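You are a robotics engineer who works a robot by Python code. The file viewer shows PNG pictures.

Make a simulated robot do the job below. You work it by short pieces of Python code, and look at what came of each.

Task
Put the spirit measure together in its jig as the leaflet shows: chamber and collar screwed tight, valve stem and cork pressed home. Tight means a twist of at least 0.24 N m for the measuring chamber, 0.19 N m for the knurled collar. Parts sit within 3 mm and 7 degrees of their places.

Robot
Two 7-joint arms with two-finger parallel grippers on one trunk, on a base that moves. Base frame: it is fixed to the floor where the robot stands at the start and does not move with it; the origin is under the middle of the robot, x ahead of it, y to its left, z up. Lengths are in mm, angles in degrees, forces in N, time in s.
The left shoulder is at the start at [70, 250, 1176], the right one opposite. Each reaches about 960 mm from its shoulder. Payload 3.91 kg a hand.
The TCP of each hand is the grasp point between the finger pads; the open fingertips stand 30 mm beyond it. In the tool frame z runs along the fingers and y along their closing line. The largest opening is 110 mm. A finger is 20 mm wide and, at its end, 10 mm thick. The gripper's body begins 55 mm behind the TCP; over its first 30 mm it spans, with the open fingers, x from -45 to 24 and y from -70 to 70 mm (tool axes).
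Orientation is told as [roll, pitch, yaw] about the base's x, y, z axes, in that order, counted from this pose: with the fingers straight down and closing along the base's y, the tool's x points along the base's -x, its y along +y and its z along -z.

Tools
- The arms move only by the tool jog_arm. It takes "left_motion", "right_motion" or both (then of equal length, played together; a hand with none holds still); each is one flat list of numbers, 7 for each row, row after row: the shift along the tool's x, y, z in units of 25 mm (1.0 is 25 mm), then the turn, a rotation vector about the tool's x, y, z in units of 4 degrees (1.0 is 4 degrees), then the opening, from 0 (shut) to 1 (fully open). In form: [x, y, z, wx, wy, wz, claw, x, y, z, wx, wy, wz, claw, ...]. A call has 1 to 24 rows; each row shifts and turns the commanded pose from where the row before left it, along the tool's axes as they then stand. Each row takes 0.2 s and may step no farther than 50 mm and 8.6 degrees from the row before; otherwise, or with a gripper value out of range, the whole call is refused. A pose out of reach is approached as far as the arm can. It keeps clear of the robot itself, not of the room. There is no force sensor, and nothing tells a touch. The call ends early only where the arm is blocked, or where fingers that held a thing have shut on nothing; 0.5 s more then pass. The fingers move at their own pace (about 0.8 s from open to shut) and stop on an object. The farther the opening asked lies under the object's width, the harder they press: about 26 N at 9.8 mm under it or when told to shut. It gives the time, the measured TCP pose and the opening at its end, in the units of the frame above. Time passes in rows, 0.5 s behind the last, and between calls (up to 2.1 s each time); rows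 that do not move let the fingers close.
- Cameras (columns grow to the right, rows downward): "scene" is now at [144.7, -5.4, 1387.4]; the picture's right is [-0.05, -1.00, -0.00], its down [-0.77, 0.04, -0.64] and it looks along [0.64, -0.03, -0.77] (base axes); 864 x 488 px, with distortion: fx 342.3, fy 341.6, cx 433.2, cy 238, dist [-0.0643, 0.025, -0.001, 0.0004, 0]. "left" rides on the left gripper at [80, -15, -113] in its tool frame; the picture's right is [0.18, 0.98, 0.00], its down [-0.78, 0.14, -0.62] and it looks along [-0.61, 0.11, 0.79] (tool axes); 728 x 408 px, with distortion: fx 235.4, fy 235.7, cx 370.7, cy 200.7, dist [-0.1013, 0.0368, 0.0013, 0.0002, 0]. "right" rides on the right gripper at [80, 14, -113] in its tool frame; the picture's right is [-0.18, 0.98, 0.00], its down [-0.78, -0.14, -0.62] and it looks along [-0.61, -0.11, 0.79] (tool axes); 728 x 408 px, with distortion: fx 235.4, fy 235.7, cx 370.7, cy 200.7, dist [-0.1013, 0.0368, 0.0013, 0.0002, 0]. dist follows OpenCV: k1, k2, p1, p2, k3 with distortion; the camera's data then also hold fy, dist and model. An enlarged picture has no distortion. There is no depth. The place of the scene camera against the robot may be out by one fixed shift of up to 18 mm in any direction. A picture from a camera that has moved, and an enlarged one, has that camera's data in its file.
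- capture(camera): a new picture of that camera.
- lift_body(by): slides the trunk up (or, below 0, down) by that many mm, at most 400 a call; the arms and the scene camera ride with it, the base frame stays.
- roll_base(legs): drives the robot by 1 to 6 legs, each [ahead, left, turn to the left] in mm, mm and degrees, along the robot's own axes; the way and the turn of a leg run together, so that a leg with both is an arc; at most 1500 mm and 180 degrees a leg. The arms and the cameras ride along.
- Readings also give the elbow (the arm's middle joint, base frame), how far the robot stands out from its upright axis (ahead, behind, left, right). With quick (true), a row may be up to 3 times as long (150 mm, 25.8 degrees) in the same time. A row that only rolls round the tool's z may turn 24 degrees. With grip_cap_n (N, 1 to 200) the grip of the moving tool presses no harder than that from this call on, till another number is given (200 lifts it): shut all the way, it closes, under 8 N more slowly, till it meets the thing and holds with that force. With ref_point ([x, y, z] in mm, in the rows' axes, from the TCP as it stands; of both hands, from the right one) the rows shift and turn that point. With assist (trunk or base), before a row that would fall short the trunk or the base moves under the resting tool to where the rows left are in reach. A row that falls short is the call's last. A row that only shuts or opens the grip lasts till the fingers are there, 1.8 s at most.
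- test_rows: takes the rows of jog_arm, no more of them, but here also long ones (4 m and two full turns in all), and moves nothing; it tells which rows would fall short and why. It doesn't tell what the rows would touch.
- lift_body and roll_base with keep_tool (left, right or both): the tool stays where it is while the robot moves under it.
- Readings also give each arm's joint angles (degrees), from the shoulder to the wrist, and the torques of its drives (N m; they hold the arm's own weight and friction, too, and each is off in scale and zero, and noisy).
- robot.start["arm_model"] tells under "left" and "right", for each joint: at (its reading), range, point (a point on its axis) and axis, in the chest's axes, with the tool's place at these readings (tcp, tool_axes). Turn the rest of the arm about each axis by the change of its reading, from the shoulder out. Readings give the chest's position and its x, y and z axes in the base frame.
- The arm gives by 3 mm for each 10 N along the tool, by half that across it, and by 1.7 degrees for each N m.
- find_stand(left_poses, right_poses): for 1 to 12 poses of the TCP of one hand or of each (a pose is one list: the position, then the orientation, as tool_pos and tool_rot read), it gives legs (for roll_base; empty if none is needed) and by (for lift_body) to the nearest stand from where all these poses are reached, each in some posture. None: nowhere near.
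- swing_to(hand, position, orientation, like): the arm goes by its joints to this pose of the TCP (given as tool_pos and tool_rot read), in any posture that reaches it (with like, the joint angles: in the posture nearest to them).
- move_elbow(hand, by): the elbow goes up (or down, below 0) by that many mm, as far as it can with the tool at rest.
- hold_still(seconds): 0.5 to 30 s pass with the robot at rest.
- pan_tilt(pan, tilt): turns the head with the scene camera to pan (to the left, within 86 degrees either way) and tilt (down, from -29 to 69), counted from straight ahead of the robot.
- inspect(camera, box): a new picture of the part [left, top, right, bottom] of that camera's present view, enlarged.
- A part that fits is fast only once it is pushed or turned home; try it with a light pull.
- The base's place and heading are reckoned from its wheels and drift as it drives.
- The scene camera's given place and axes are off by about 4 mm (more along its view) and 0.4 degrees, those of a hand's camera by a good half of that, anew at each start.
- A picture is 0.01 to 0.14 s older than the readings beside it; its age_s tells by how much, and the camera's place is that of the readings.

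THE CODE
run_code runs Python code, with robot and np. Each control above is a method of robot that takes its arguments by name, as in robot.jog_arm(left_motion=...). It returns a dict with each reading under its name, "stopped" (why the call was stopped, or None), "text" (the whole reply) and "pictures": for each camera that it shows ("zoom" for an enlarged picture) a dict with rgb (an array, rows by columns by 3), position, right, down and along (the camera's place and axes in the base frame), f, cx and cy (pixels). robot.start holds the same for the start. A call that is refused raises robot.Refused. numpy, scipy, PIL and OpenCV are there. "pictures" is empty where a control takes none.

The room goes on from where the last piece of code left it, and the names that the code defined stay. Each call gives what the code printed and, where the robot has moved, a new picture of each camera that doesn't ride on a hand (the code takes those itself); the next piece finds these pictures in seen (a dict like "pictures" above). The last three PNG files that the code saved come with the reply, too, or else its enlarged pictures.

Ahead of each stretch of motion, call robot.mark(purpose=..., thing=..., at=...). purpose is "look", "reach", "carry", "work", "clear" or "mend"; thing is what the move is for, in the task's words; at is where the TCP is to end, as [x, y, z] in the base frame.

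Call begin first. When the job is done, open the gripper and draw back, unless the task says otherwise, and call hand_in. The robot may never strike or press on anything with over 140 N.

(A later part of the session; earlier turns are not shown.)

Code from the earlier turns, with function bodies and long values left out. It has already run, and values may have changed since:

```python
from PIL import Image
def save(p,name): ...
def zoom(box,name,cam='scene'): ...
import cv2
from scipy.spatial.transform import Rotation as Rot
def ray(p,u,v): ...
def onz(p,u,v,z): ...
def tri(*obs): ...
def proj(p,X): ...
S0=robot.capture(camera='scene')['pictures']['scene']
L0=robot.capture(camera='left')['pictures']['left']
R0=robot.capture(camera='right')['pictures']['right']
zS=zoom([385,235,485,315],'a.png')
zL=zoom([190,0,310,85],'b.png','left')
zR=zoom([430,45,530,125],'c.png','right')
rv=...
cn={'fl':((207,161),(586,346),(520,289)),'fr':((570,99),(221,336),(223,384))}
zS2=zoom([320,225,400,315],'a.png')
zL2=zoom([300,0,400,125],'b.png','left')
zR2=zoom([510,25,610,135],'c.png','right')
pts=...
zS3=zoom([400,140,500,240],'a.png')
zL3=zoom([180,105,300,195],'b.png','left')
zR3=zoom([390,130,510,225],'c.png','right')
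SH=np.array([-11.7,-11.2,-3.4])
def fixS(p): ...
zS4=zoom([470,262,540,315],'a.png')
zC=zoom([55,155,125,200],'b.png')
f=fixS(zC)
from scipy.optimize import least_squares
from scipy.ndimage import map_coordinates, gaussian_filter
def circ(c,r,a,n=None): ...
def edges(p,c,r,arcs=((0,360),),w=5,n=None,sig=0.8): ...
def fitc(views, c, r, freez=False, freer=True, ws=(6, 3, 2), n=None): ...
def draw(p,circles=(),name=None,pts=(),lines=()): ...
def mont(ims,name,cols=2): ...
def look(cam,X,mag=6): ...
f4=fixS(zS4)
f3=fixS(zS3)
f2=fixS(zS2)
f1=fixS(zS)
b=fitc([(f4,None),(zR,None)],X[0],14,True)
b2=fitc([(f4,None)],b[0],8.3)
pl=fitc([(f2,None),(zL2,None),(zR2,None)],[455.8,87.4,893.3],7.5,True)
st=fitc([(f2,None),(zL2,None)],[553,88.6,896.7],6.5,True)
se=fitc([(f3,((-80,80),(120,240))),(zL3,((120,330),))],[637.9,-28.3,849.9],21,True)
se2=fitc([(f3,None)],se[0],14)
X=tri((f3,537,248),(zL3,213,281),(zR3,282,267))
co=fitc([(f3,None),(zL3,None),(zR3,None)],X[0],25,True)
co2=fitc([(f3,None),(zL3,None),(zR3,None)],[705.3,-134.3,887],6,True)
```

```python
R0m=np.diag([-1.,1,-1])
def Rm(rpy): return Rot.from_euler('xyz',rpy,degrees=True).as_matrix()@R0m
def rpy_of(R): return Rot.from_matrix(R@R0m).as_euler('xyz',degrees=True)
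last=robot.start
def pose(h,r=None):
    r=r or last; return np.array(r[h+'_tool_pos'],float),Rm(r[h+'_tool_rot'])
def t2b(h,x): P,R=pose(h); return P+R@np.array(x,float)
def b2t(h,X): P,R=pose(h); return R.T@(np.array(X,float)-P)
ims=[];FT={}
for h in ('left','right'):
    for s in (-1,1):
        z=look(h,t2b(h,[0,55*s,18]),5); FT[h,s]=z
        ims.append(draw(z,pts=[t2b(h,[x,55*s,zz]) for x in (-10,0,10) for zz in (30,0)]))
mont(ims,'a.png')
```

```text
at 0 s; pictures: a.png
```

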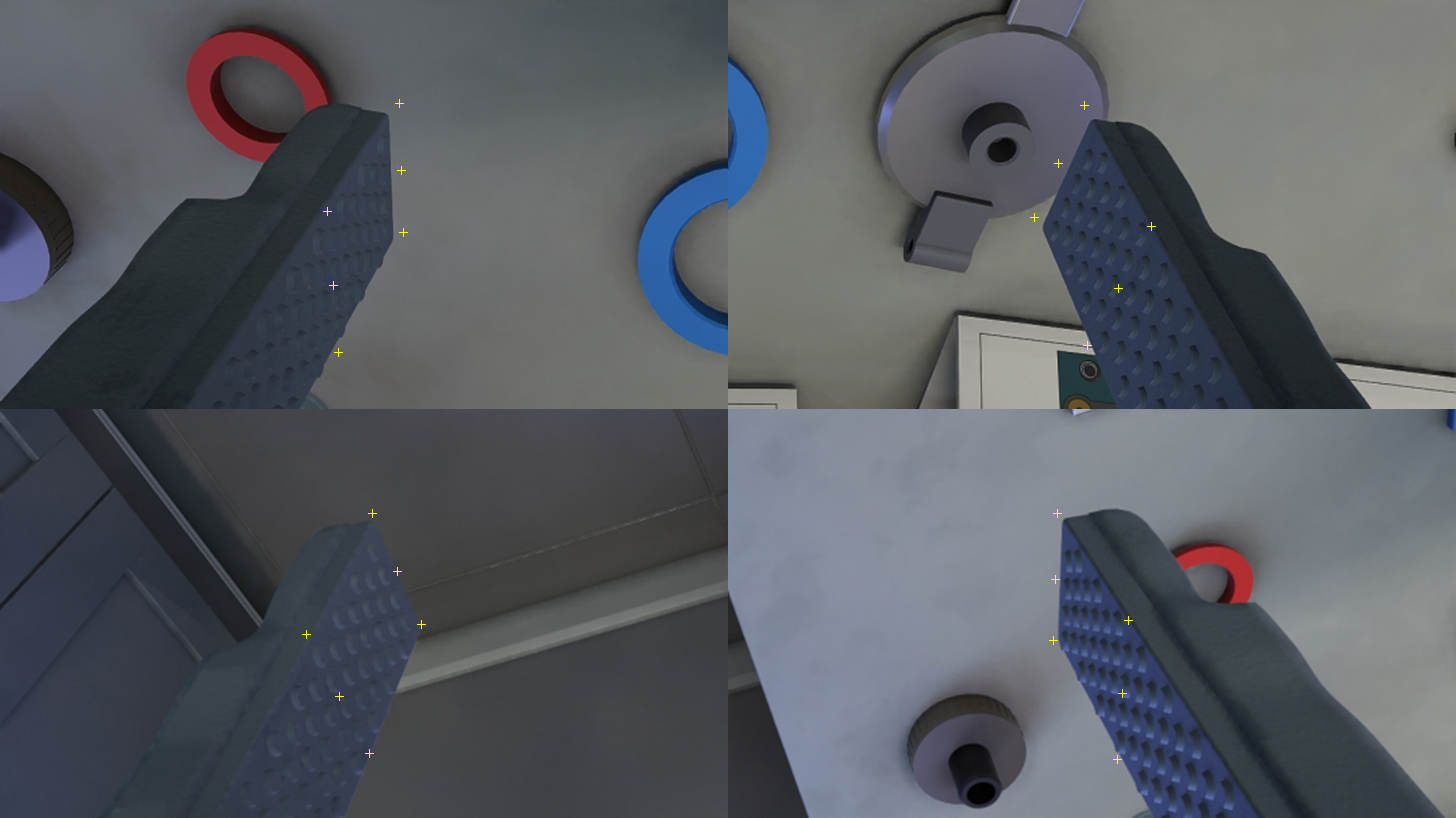

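```python
cmd={h:[pose(h)[0],pose(h)[1],1.0] for h in ('left','right')}
def show(r,hs=('left','right')):
    print('t',r['clock'],'stopped',r['stopped'],'chest',r['chest position'])
    for h in hs: print(h,r[h+'_tool_pos'],r[h+'_tool_rot'],'gap',r[h+'_finger_gap'],'q',r[h+'_joint angles'],'tau',r[h+'_joint torques'],'el',r[h+'_elbow'])
def smooth_path(pts,rad):
    pts=[np.array(p,float) for p in pts]; out=[pts[0]]
    for a,b,c in zip(pts,pts[1:],pts[2:]):
        la,lc=np.linalg.norm(a-b),np.linalg.norm(c-b)
        p0=b+(a-b)/max(la,1e-9)*min(rad,la/2);p2=b+(c-b)/max(lc,1e-9)*min(rad,lc/2)
        out+=[(1-t)**2*p0+2*t*(1-t)*b+t*t*p2 for t in np.linspace(0,1,12)]
    return np.array(out+[pts[-1]])
def plan(h,pts,rpy=None,gap=None,n=None,v=36,w=7,rad=25,rs=(0,1),gs=0.0,start=None,lin=False):
    # list of poses (P,R,claw) along a rounded path with eased speed
    P0,Ra,g0=start or cmd[h]
    pts=np.atleast_2d(np.array(pts,float)); path=smooth_path([P0,*pts],rad)
    s=np.r_[0,np.cumsum(np.linalg.norm(np.diff(path,axis=0),axis=1))]; Lg=s[-1]
    Rb=Ra if rpy is None else (Rm(rpy) if np.ndim(rpy)==1 else rpy)
    rvv=Rot.from_matrix(Rb@Ra.T).as_rotvec(); ang=np.degrees(np.linalg.norm(rvv))
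    if n is None: n=int(max(2,np.ceil(Lg*1.35/v),np.ceil(ang*1.35/w/(rs[1]-rs[0]))))
    out=[]
    for i in range(1,n+1):
        t=i/n; u=t if lin else 0.3*t+0.7*(3*t*t-2*t**3)
        P=np.array([np.interp(u*Lg,s,path[:,k]) for k in range(3)]) if Lg>1e-9 else P0.copy()
        ur=np.clip((u-rs[0])/(rs[1]-rs[0]),0,1)
        out.append((P,Rot.from_rotvec(rvv*ur).as_matrix()@Ra,g0 if gap is None or u<gs else gap/110))
    return out
def rows_of(h,poses):
    P,R,g=cmd[h]; rows=[]
    for P2,R2,g2 in poses:
        rows+=[*(R.T@(P2-P)/25),*(np.degrees(Rot.from_matrix(R.T@R2).as_rotvec())/4),g2]; P,R=P2,R2
    return [float(x) for x in rows]
hist=[]
def run(left=None,right=None,quiet=False,**kw):
    global last
    d={h:list(p) for h,p in (('left',left),('right',right)) if p}
    n=max(len(p) for p in d.values())
    for h in d: d[h]+= [d[h][-1]]*(n-len(d[h]))
    for i in range(0,n,24):
        r=robot.jog_arm(**{h+'_motion':rows_of(h,p[i:i+24]) for h,p in d.items()},**kw); last=r; hist.append(r)
        for h,p in d.items(): cmd[h]=list(p[i:i+24][-1])
        if r['stopped']:
            print('STOPPED',r['text']);break
    if not quiet:
        show(r,list(d))
        for h in d: print(h,'err',(pose(h)[0]-cmd[h][0]).round(2),np.degrees(Rot.from_matrix(pose(h)[1]@cmd[h][1].T).as_rotvec()).round(2))
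    return r
def test(h,poses): 
    k=int(np.ceil(len(poses)/24)); ps=poses[::-1][::k][::-1]
    return robot.test_rows(**{h+'_motion':rows_of(h,ps)})['text']
pose0={h:pose(h) for h in ('left','right')}
pl_=plan('left',[456,87.4,945],[0,0,35],gap=45)
print(len(pl_),test('left',pl_))
robot.mark(purpose='reach',thing='plunger with push bar',at=[456,87.4,945])
r=run(left=pl_); print(r['text'])
save(robot.capture(camera='left')['pictures']['left'],'a.png')
z=look('left',[456,87,880],3); draw(z,[pl[:2],([*pl[0][:2],848],14)],'b.png')
```

```text
8 every row is in reach
t 2.6 stopped None chest [3.3, -0.7, 1173.8]
left [454.4, 85.9, 945.3] [0.3, -0.2, 34.8] gap 45.4 q [81.4, 33.3, -86.9, 120.6, -97.2, 92.4, -58.2] tau [25.23, 1.52, 8.6, 2.25, -0.17, 0.0, -0.04] el [410.2, 451.6, 1123.9]
left err [-1.6 -1.5  0.3] [ 0.36  0.01 -0.2 ]
clock: 2.6
left_tool_pos: [454.4, 85.9, 945.3]
left_tool_rot: [0.3, -0.2, 34.8]
left_finger_gap: 45.4
left_joint angles: [81.4, 33.3, -86.9, 120.6, -97.2, 92.4, -58.2]
left_joint torques: [25.23, 1.52, 8.6, 2.25, -0.17, 0.0, -0.04]
left_elbow: [410.2, 451.6, 1123.9]
right_tool_pos: [441.4, -236.0, 1194.1]
right_tool_rot: [0.1, 0.1, 0.0]
right_finger_gap: 110.2
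right_joint angles: [98.2, 51.1, -63.5, 119.4, -67.8, 115.2, -105.4]
right_joint torques: [21.69, -1.81, 9.65, -0.61, -0.13, 0.48, 0.0]
right_elbow: [331.4, -549.7, 1221.9]
left joints allow a turn about the tool's z of: [110.0, -230.0]
trunk travel left (down, up): [-611.0, 329.0]
robot x, y, heading: [1.1, -0.9, 0.1]
stands out: [507.0, 290.0, 521.0, 630.0]
chest position: [3.3, -0.7, 1173.8]
chest axes: [[1.0, 0.0, -0.0037], [0.0, 1.0, 0.0005], [0.0037, -0.0005, 1.0]]
head pan, tilt: [-3.1, 49.9]
at 3 s; pictures: scene, a.png, b.png
```

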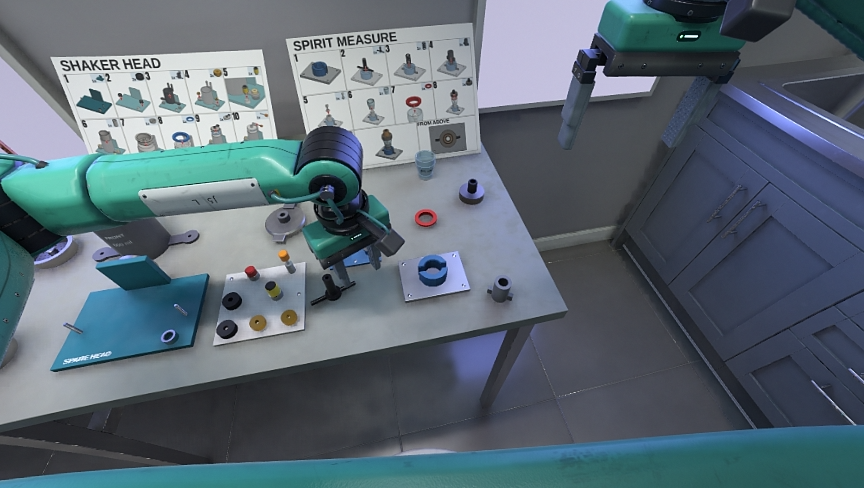

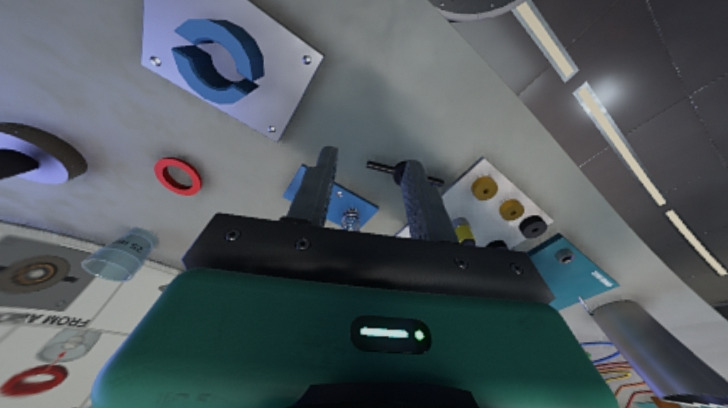

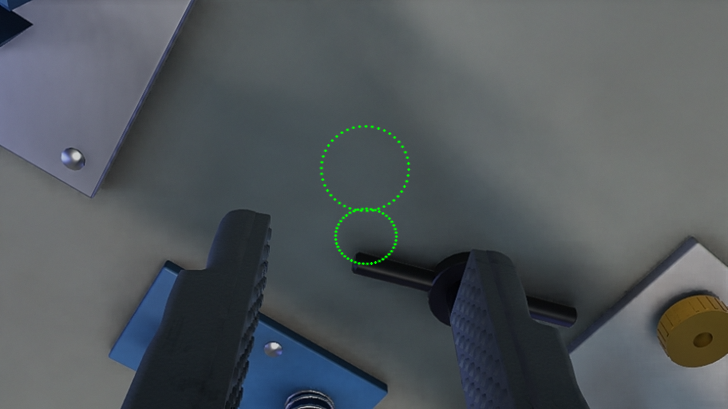

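```python
S1=robot.capture(camera='scene')['pictures']['scene']; print(S1['position'])
X=onz(fixS(S1),333,294,846);print(X)
a=look('scene',X+[0,0,20]); bR=look('right',X+[0,0,20]); cL=look('left',X+[0,0,20],4)
d=robot.inspect(camera='scene',box=[285,45,400,135])['pictures']['zoom']
mont([a['rgb'],bR['rgb'],cL['rgb'],d['rgb']],'a.png')
z=zoom([298,88,358,130],'b.png')
```

```text
[ 144.5   -5.6 1386.4]
[458.7227512  147.51336048 846.        ]
at 3 s; pictures: a.png, b.png
```

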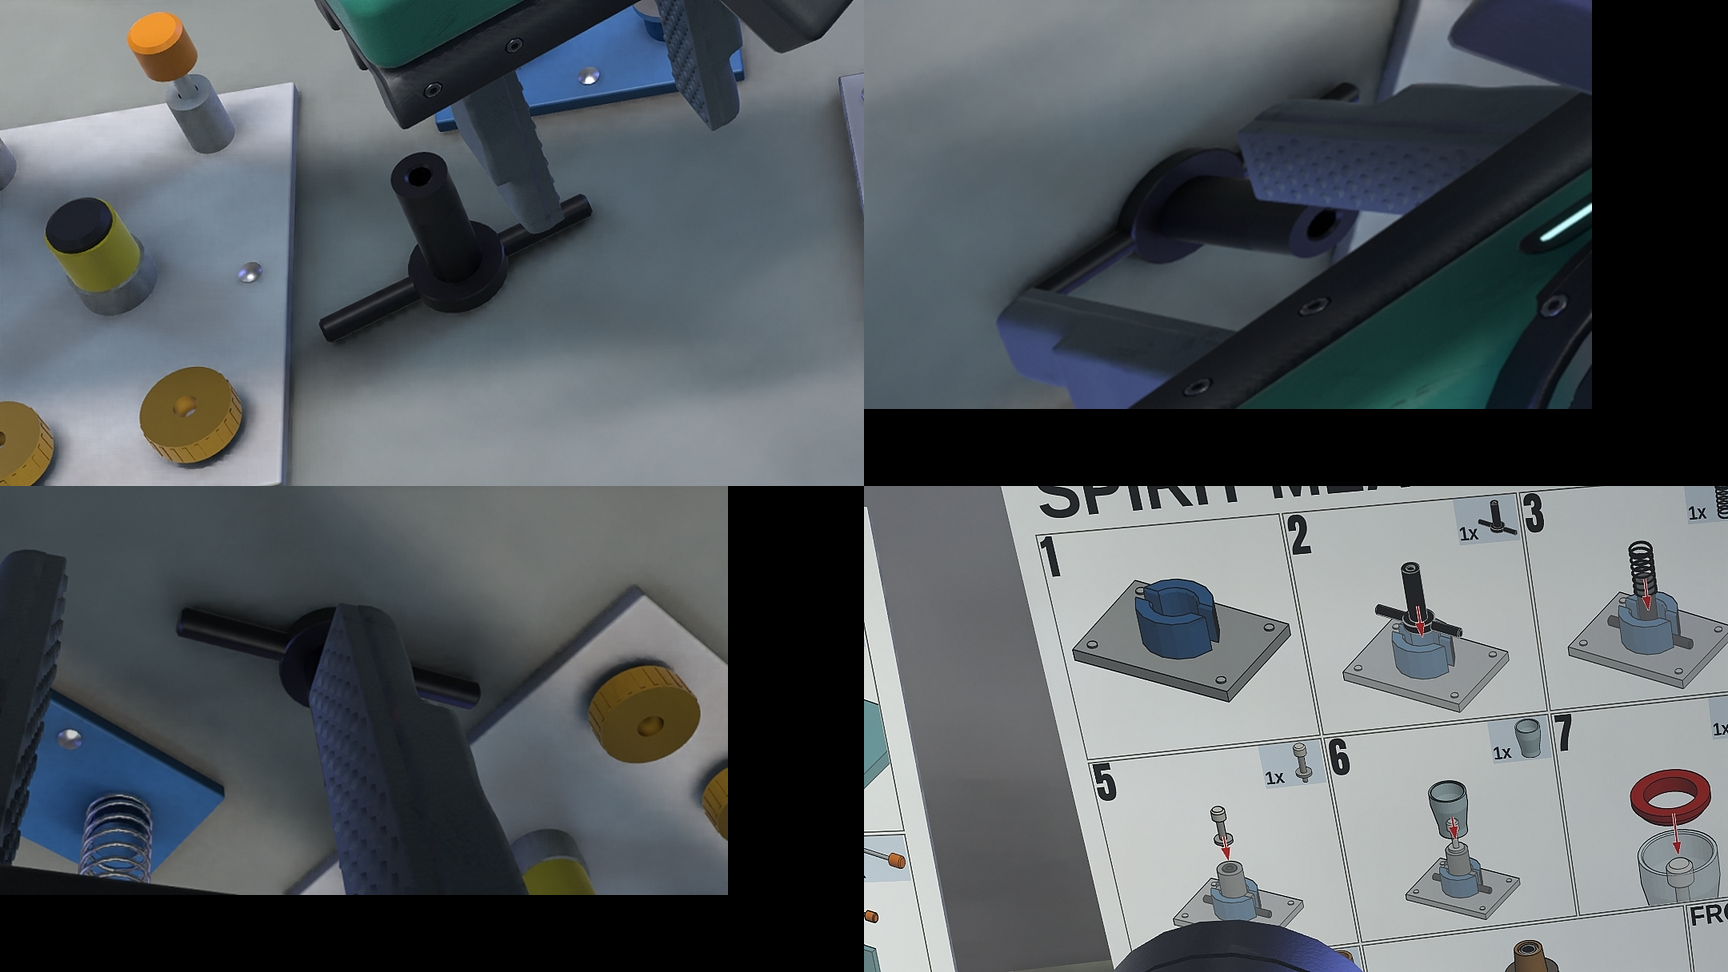

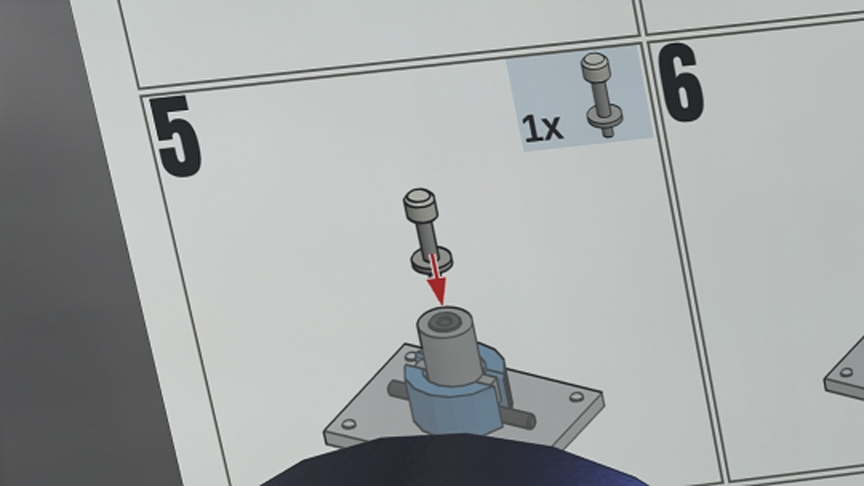

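```python
aS,aR,aL=a,bR,cL
print(tri((aS,419,176),(aR,1321-864,226)))
pose1={h:pose(h) for h in ('left','right')}
RV={'nl':[448.4,8.9,848.6],'nr':[464.5,-90.2,849.6],'fl':[517.6,20.1,848.9],'fr':[533.4,-79.2,849.5],'briv':[531.6,113.4,846.3]}
Z1={k:look('left',X,6) for k,X in RV.items()}
Z1['tips']=look('left',t2b('left',[0,0,25]),5)
mont([draw(Z1[k],pts=[RV[k]]) for k in RV]+[Z1['tips']['rgb']],'a.png')
Z1['ring']=look('left',[491,-35,865],3); Z1['seal']=look('left',[637,-28,850],5);Z1['ch']=look('left',[790,-33,870],5)
Z1['stips']=look('scene',t2b('left',[0,0,25]),6)
mont([Z1[k]['rgb'] for k in ('ring','seal','ch','stips')],'b.png')
```

```text
(array([463. , 148.1, 893. ]), [0.0, 0.0])
at 3 s; pictures: a.png, b.png
```

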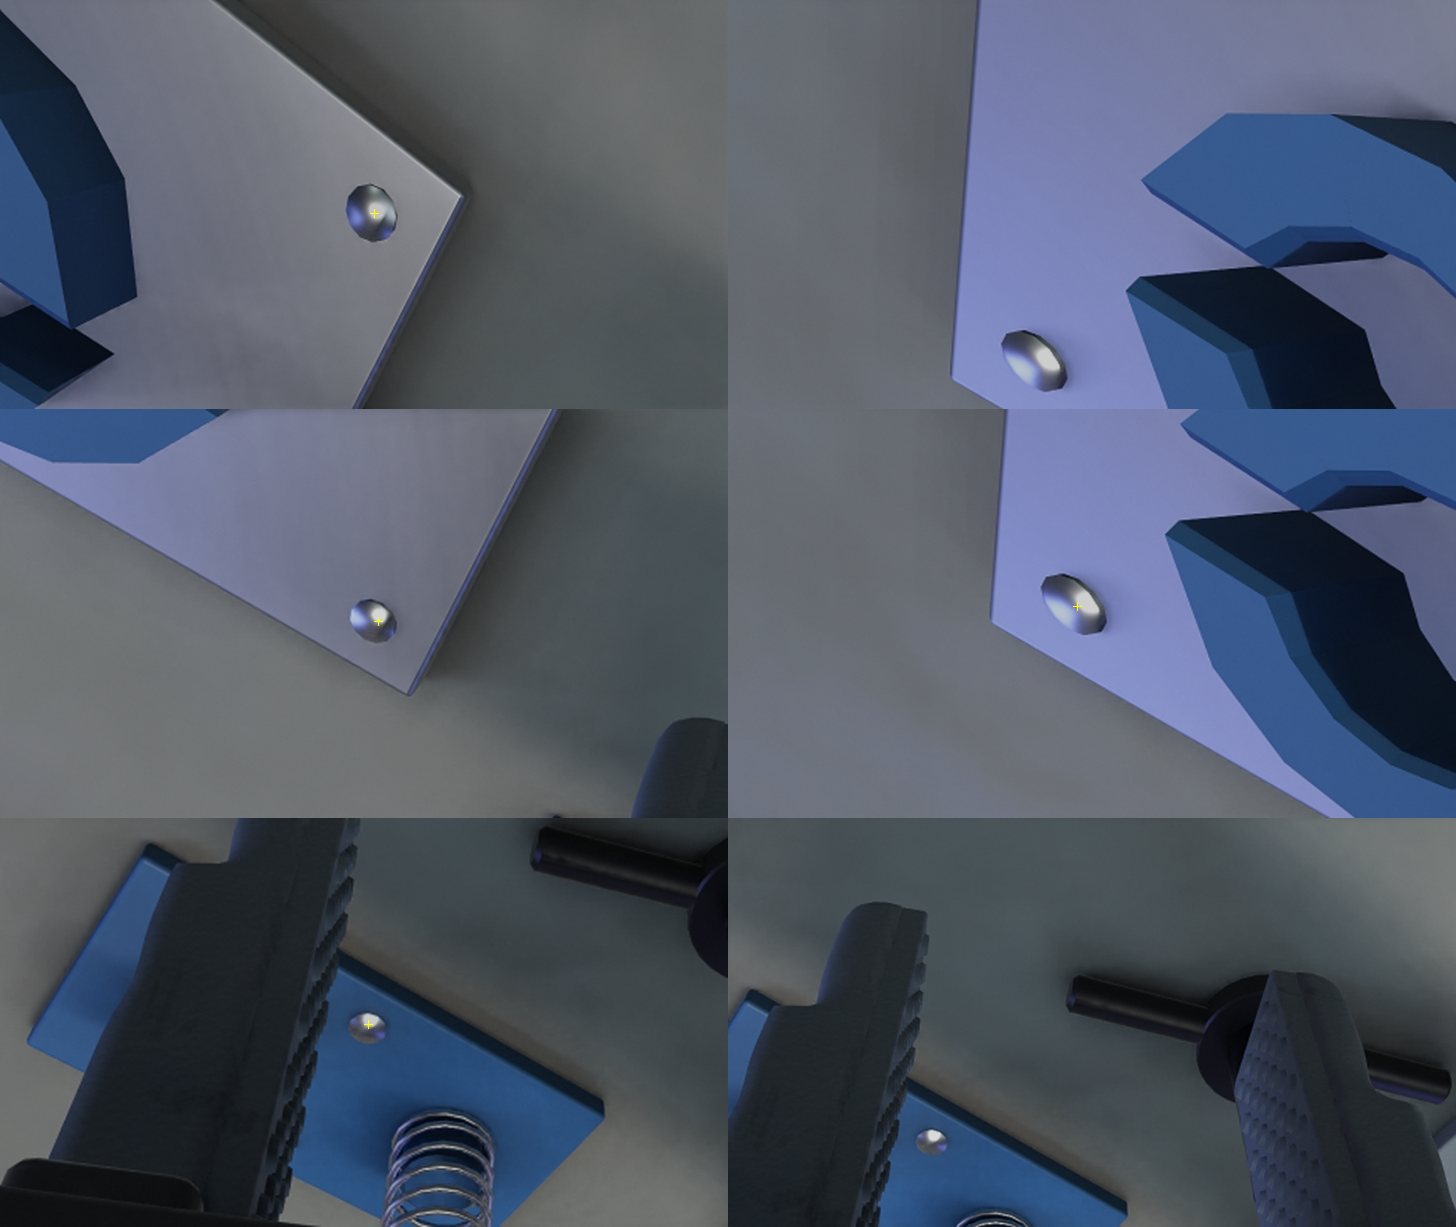

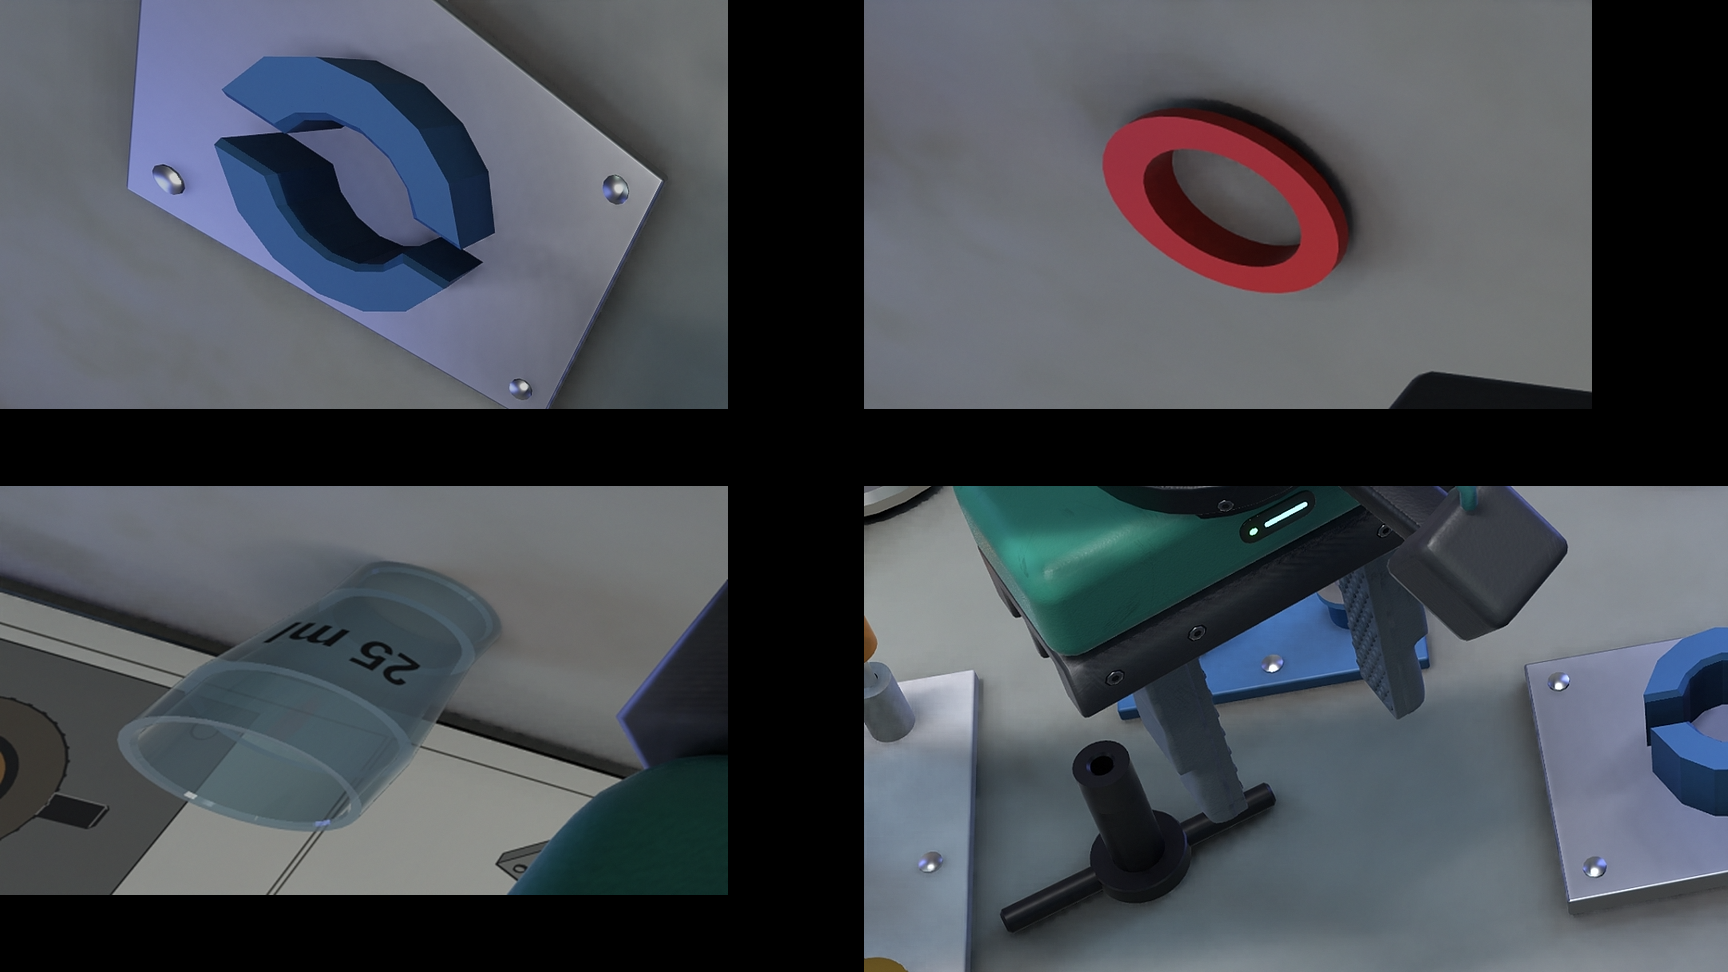

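```python
OB=[] # cam, poseid, pic, point, u, v
def ob(cam,pid,p,name,u,v): OB.append((cam,pid,{k:p[k] for k in ('position','right','down','along','f','cx','cy')} if '_raw' not in p else p['_raw'],name,u,v))
for k,(s,l,r_) in rv.items(): ob('scene',0,f1,k,*s);ob('left',0,zL,k,*l);ob('right',0,zR,k,*r_)
for k,(s,l,r_) in cn.items(): ob('scene',0,f1,'c'+k,*s);ob('left',0,zL,'c'+k,*l);ob('right',0,zR,'c'+k,*r_)
for k,(s,l,r_) in pts.items():
    if k in('sprtop','wcorner'):continue
    ob('scene',0,f2,k,*s);ob('left',0,zL2,k,*l);ob('right',0,zR2,k,*r_)
ob('scene',0,f3,'coltop',541.5,204);ob('left',0,zL3,'coltop',174,317);ob('right',0,zR3,'coltop',292,295)
ob('scene',0,f3,'seal',315,377.5);ob('left',0,FT['left',-1],'seal',259,95);ob('left',1,Z1['seal'],'seal',1222-864,208)
ob('scene',0,f4,'body',413,186);ob('right',0,zR,'body',73,174)
ob('left',1,Z1['nl'],'nl',371.5,212.5);ob('left',1,Z1['fl'],'fl',373,620.5-409);ob('left',1,Z1['fr'],'fr',1074-728,604-409);ob('left',1,Z1['briv'],'briv',367,1027.5-818)
ob('left',1,Z1['fl'],'cfl',409,694-409);ob('left',1,Z1['fr'],'cfr',991-728,621-409)
ob('scene',1,aS,'pl2',419,176);ob('right',0,aR,'pl2',457,226)
ob('scene',1,Z1['stips'],'nl',1594.5-864,867-486);ob('scene',1,Z1['stips'],'fl',1558-864,681.5-486);ob('scene',1,Z1['stips'],'briv',1272-864,663-486);ob('scene',1,Z1['stips'],'wriv',931-864,861.5-486)
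TO=[] # cam, pic, (P,R), sx, y, u, v
for h,s,q1,q2 in (('left',-1,(388,114),(393,240)),('left',1,(366,119),(315,229)),('right',-1,(374,112),(421,220)),('right',1,(335,111),(331,236))):
    TO+= [(h,FT[h,s],pose0[h],1,55*s,*q1),(h,FT[h,s],pose0[h],-1,55*s,*q2)]
CAL={c:np.zeros(6) for c in ('scene','left','right')}
def corr(p,x,e=None):
    M=np.stack([p['right'],p['down'],p['along']],1); q=dict(p)
    pos=np.array(p['position'])+M@x[:3]; M=M@Rot.from_rotvec(np.radians(x[3:])).as_matrix()
    if e is not None:
        dR=Rot.from_rotvec(np.radians(e[3:])).as_matrix(); piv=pos+M[:,2]*139
        pos=piv+dR@(pos-piv)+e[:3]; M=dR@M
    q['position']=pos;q['right'],q['down'],q['along']=M.T; return q
def BA(verbose=True):
    global PT,TIP,PE
    names=sorted({o[3] for o in OB}); pids=sorted({(o[0],o[1]) for o in OB},key=str); cams=['scene','left','right']
    X0=[tri(*[(o[2],o[4],o[5]) for o in OB if o[3]==n])[0] for n in names]
    x0=np.r_[np.concatenate([CAL[c] for c in cams]),10,30,0,np.zeros(6*len(pids)),np.concatenate(X0)]
    def un(x): return {c:x[6*i:6*i+6] for i,c in enumerate(cams)},x[18:21],dict(zip(pids,x[21:21+6*len(pids)].reshape(-1,6))),dict(zip(names,x[21+6*len(pids):].reshape(-1,3)))
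    def res(x):
        C,T,E,P=un(x);out=[]
        for c,pid,p,n,u,v in OB: out+=list((proj(corr(p,C[c],E[c,pid]),P[n])[0]-[u,v])/1.0)
        for h,p,(Pp,Rr),sx,y,u,v in TO: out+=list((proj(corr(p,C[h]),Pp+Rr@[sx*T[0],y+np.sign(y)*T[2],T[1]])[0]-[u,v])/1.5)
        for c in cams: out+=list(C[c]/([8,8,8,.4,.4,.4] if c=='scene' else [1.5,1.5,2.5,.25,.25,.25]))
        for k in pids: out+=list(E[k]/([.15]*3+[.01]*3 if k[0]=='scene' else [.25]*3+[.06]*3))
        out+=[(T[0]-10)/1,(T[1]-30)/.7,T[2]/.5]
        zs=[P[k][2] for k in ('nl','nr','fl','fr')]; out+=list((zs-np.mean(zs))/.05)
        return np.array(out)
    s=least_squares(res,x0,loss='soft_l1',f_scale=1.5); C,TIP,PE,PT=un(s.x); CAL.update(C)
    e=res(s.x)[:2*len(OB)].reshape(-1,2)
    print('rms',np.sqrt((e**2).mean()).round(2),'tip',TIP.round(2),'tip res',np.sqrt((res(s.x)[2*len(OB):2*len(OB)+2*len(TO)]**2).mean()).round(2))
    print([(o[0],o[1],o[3],x.round(1)) for o,x in zip(OB,e) if np.abs(x).max()>2.5])
    for c in cams: print(c,C[c].round(2))
    if verbose:
        for n in names: print(n,PT[n].round(2))
    print('jig',np.mean([PT[k] for k in ('nl','nr','fl','fr')],0).round(2))
BA()
```

```text
rms 0.48 tip [ 9.72 29.53  0.3 ] tip res 0.37
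[]
scene [-1.08 -0.31  3.36 -0.12  0.06 -0.19]
left [-0.44 -1.37  3.1   0.17  0.13 -0.04]
right [-0.17 -1.   -0.2  -0.13 -0.1  -0.03]
body [ 444.13 -153.26  883.73]
briv [531.71 113.72 843.71]
cfl [526.1   30.89 844.46]
cfr [544.78 -87.02 845.18]
coltop [ 707.14 -134.44  883.07]
fl [518.02  20.03 845.97]
fr [534.02 -79.14 845.97]
nl [448.7    8.89 845.97]
nr [464.89 -90.26 845.97]
pl2 [463.36 148.04 890.86]
pl_top [456.06  87.41 891.59]
seal [636.61 -27.53 847.76]
stemtop [553.19  88.64 894.96]
wriv [462.21 210.13 843.75]
jig [491.41 -35.12 845.97]
at 3 s; pictures: none, as the robot has not moved
```

```python
_look=look
def look(cam,X,mag=6):
    p=_look(cam,X,mag); q=corr(p,CAL[cam]); q['_raw']={k:p[k] for k in ('position','right','down','along','f','cx','cy')}; q['_cam']=cam; return q
def re(p,cam=None):
    q=dict(p); q.update(p.get('_raw',{})); q2=corr(q,CAL[cam or p['_cam']]); return q2
for p,e1,e2 in ((re(aL,'left'),(181,137),(479,207)),(re(aS,'scene'),(588,205),(324,331))):
    A_,B_=onz(p,*e1,842),onz(p,*e2,842); print(A_,B_,(A_+B_)/2,np.degrees(np.arctan2(*(B_-A_)[1::-1])))
robot.mark(purpose='reach',thing='plunger with push bar',at=[463.4,148,932])
r=run(left=plan('left',[[461,135,944],[463.4,148,932]],[0,0,35],v=25))
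a=look('left',[463,148,875],4);b=look('scene',[463,148,880]);c=look('right',[463,148,885])
C_=[([463.4,148,891.3],8),([463.4,148,846],14)]
mont([draw(x,C_) for x in (a,b,c)],'a.png')
```

```text
[483.26067242 110.38019634 842.        ] [440.18600161 184.52037397 842.        ] [461.72333701 147.45028516 842.        ] 120.15614150226743
[482.13396075 109.43739194 842.        ] [441.41668744 184.51369035 842.        ] [461.7753241  146.97554114 842.        ] 118.47297999073982
t 4.0 stopped None chest [3.2, -0.5, 1173.8]
left [464.1, 148.7, 934.0] [0.4, -0.1, 34.8] gap 45.4 q [80.1, 43.0, -86.9, 122.7, -98.2, 91.0, -65.7] tau [24.2, 1.32, 8.25, 2.41, -0.17, 0.04, -0.05] el [371.3, 508.5, 1123.1]
left err [0.7 0.7 2. ] [ 0.39  0.15 -0.2 ]
at 4 s; pictures: scene, a.png
```

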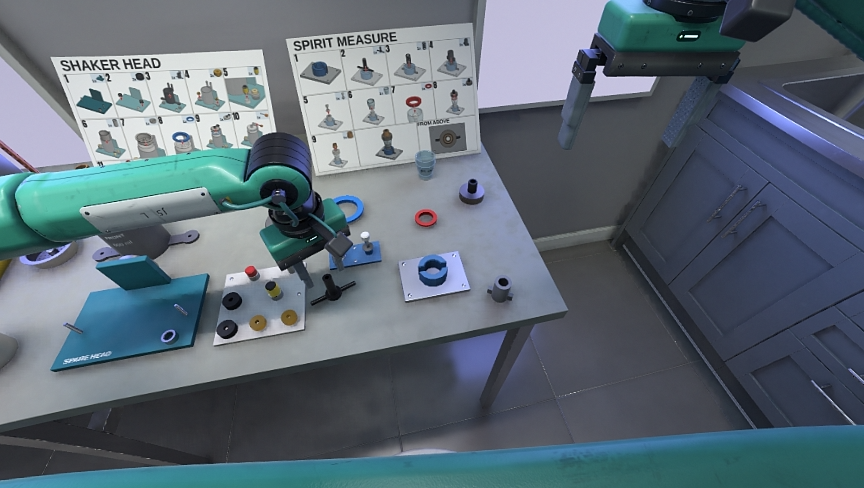

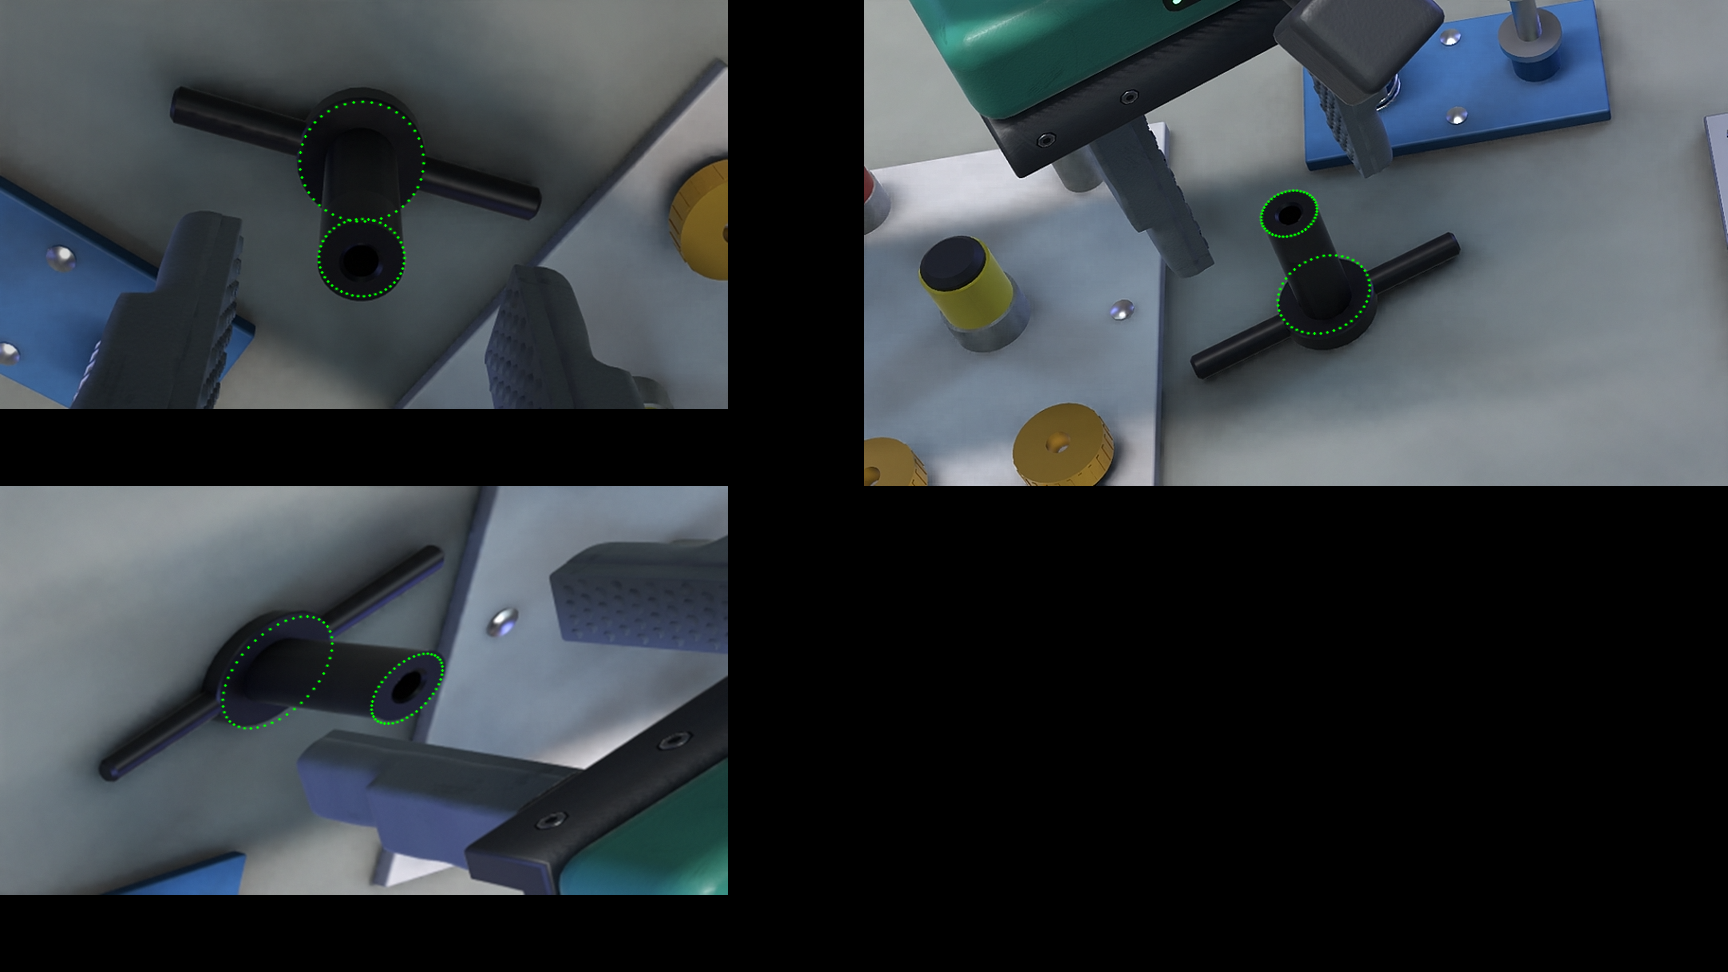

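```python
def camM(p): return np.stack([p['right'],p['down'],p['along']],1)
def ortho(M): u,s,vt=np.linalg.svd(M); return u@vt
MT={}
for h,p in (('left',L0),('right',R0)):
    P,R=pose0[h]; MT[h]=(R.T@(p['position']-P),R.T@ortho(camM(p))); print(MT[h])
def cur(h):
    p=robot.capture(camera=h)['pictures'][h]; R=ortho(camM(p))@MT[h][1].T; return p['position']-R@MT[h][0],R
def pcur(h):
    P,R=cur(h); print(h,'now',P.round(2),rpy_of(R).round(2),'err',(P-cmd[h][0]).round(2)); return P,R
pcur('left');pcur('right')
print(a['_raw']['position'],robot.capture(camera='left')['pictures']['left']['position'])
a=look('left',[463,148,875],4);b=look('scene',[463,148,880]);c=look('right',[463,148,885])
d=look('left',[490,-5,846],2.5);e=look('left',PT['briv']+[10,0,15],4); f=look('left',PT['wriv'],4)
mont([x['rgb'] for x in (a,b,c)]+[draw(x,pts=[PT[k] for k in PT]) for x in (d,e,f)],'a.png')
```

```text
(array([  78.77062826,  -15.13359637, -112.53644914]), array([[ 0.17963863, -0.77375811, -0.60747704],
       [ 0.9837316 ,  0.14038728,  0.1120872 ],
       [-0.00144633, -0.61772955,  0.78638928]]))
(array([  80.39849622,   14.6       , -113.65985134]), array([[-0.17692217, -0.77514862, -0.60650076],
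       [ 0.98422431, -0.13997975, -0.1082043 ],
       [-0.00102341, -0.61607653,  0.78768564]]))
left now [461.69 148.52 934.8 ] [ 0.1   0.06 34.64] err [-1.71  0.52  2.8 ]
right now [ 441.36 -235.76 1194.2 ] [ 0.02  0.17 -0.  ] err [-0.24  0.14 -0.  ]
[ 405.7   91.2 1047.4] [ 405.7   91.2 1047.4]
at 4 s; pictures: a.png
```

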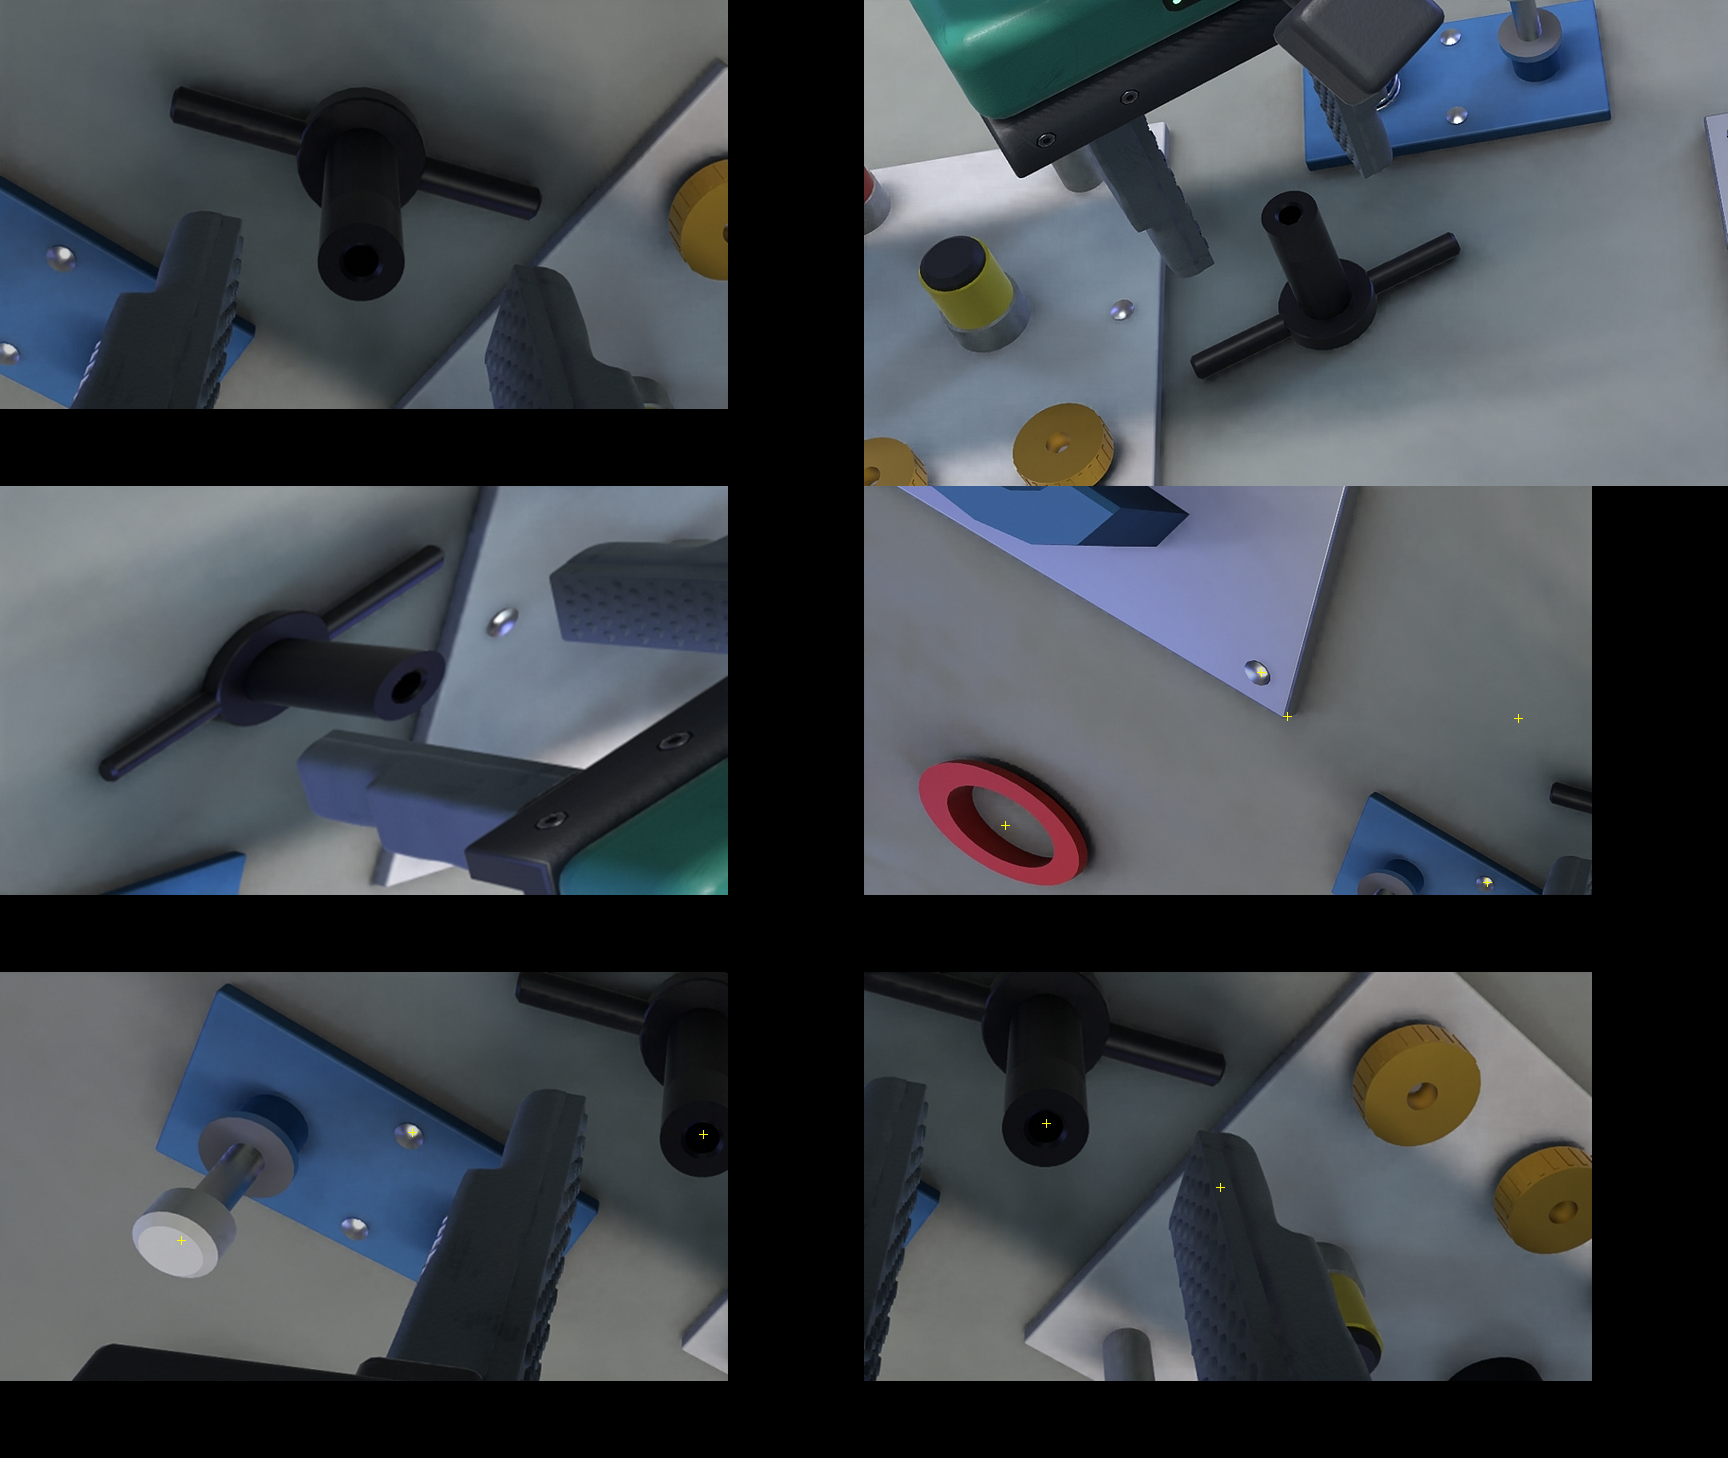

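```python
MTS={'left':[],'right':[]}
def addMT(h,p,PR):
    P,R=PR; MTS[h].append((R.T@(p['position']-P),R.T@ortho(camM(p))))
    MT[h]=(np.mean([m[0] for m in MTS[h]],0),ortho(np.mean([m[1] for m in MTS[h]],0)))
addMT('left',L0,pose0['left']);addMT('right',R0,pose0['right']);addMT('left',Z1['nl'],pose1['left']);addMT('left',a['_raw'],pose('left'))
for m in MTS['left']: print(m[0].round(2),np.degrees(Rot.from_matrix(m[1]@MT['left'][1].T).as_rotvec()).round(2))
print(R0['position'],aR['position'],c['_raw']['position'],pose0['right'][0],pose1['right'][0],pose('right')[0])
print(S0['position'],S1['position'],b['_raw']['position']-SH)
ob('left',2,a,'pl2',361,261.5);ob('left',2,a,'briv',61.5,258.5);ob('left',2,e,'briv',409,1135.5-972);ob('left',2,e,'stemtop',171,1250.5-972);ob('left',2,e,'briv2',355,1228-972)
ob('left',2,d,'fl',1257-864,672-486);ob('left',2,d,'seal',1001.5-864,826-486)
ob('scene',0,f2,'briv2',402,122);ob('left',0,zL2,'briv2',380,358)
ob('scene',2,b,'pl2',1289-864,214);ob('scene',2,b,'briv',1456.5-864,116);ob('scene',2,b,'briv2',1450-864,37.5);ob('scene',2,b,'wriv',1122-864,309.5)
ob('right',2,c,'pl2',408.5,685.5-486);ob('right',2,c,'wriv',502,622-486)
# the stem's top in the start pictures
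mont([cv2.resize(x[v-40:v+40,u-50:u+50],None,fx=6,fy=6,interpolation=cv2.INTER_CUBIC) for x,u,v in ((zS2['rgb'],461,54),(zL2['rgb'],311,351),(zR2['rgb'],347,350))],'a.png',3)
BA()
for k,v in PE.items(): print(k,v.round(2))
```

```text
[  78.77  -15.13 -112.54] [-0.17 -0.18 -0.07]
[  79.25  -15.18 -112.06] [ 0.03  0.2  -0.03]
[  80.57  -13.09 -113.63] [ 0.14 -0.02  0.09]
[ 361.4 -221.3 1308. ] [ 361.2 -221.4 1308. ] [ 361.3 -221.2 1308.1] [ 441.6 -235.9 1194.2] [ 441.4 -236.  1194.1] [ 441.4 -235.8 1194.2]
[ 144.7   -5.4 1387.4] [ 144.5   -5.6 1386.4] [ 144.4   -5.3 1386.4]
rms 0.62 tip [ 9.72 29.52  0.29] tip res 0.39
[]
scene [-1.64 -0.65  3.84 -0.1   0.1  -0.12]
left [-0.27 -1.41  3.1   0.15  0.08 -0.06]
right [-0.42 -1.07 -0.23 -0.16 -0.02  0.04]
body [ 444.16 -152.77  884.63]
briv [531.49 113.46 845.18]
briv2 [565.25 118.8  844.9 ]
cfl [525.8   30.89 845.98]
cfr [544.52 -86.66 846.46]
coltop [ 706.52 -134.15  884.26]
fl [517.8   20.04 847.35]
fr [533.73 -78.75 847.35]
nl [448.71   9.03 847.35]
nr [464.82 -89.87 847.35]
pl2 [462.99 147.57 892.9 ]
pl_top [456.04  87.35 893.06]
seal [636.17 -27.46 848.91]
stemtop [552.62  88.29 898.02]
wriv [462.25 209.55 845.55]
jig [491.27 -34.89 847.35]
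('left', 0) [-0.07 -0.08  0.01 -0.01  0.02 -0.01]
('left', 1) [ 0.23  0.11  0.36  0.   -0.02  0.  ]
('left', 2) [-0.16 -0.03 -0.6   0.02  0.02  0.  ]
('right', 0) [-0.04  0.04  0.06  0.01 -0.    0.01]
('right', 2) [ 0.06 -0.04 -0.01 -0.   -0.01 -0.02]
('scene', 0) [-0.02 -0.03 -0.04 -0.    0.    0.  ]
('scene', 1) [-0.01  0.05  0.01  0.    0.    0.  ]
('scene', 2) [ 0.03 -0.01  0.02 -0.   -0.   -0.  ]
at 4 s; pictures: a.png
```

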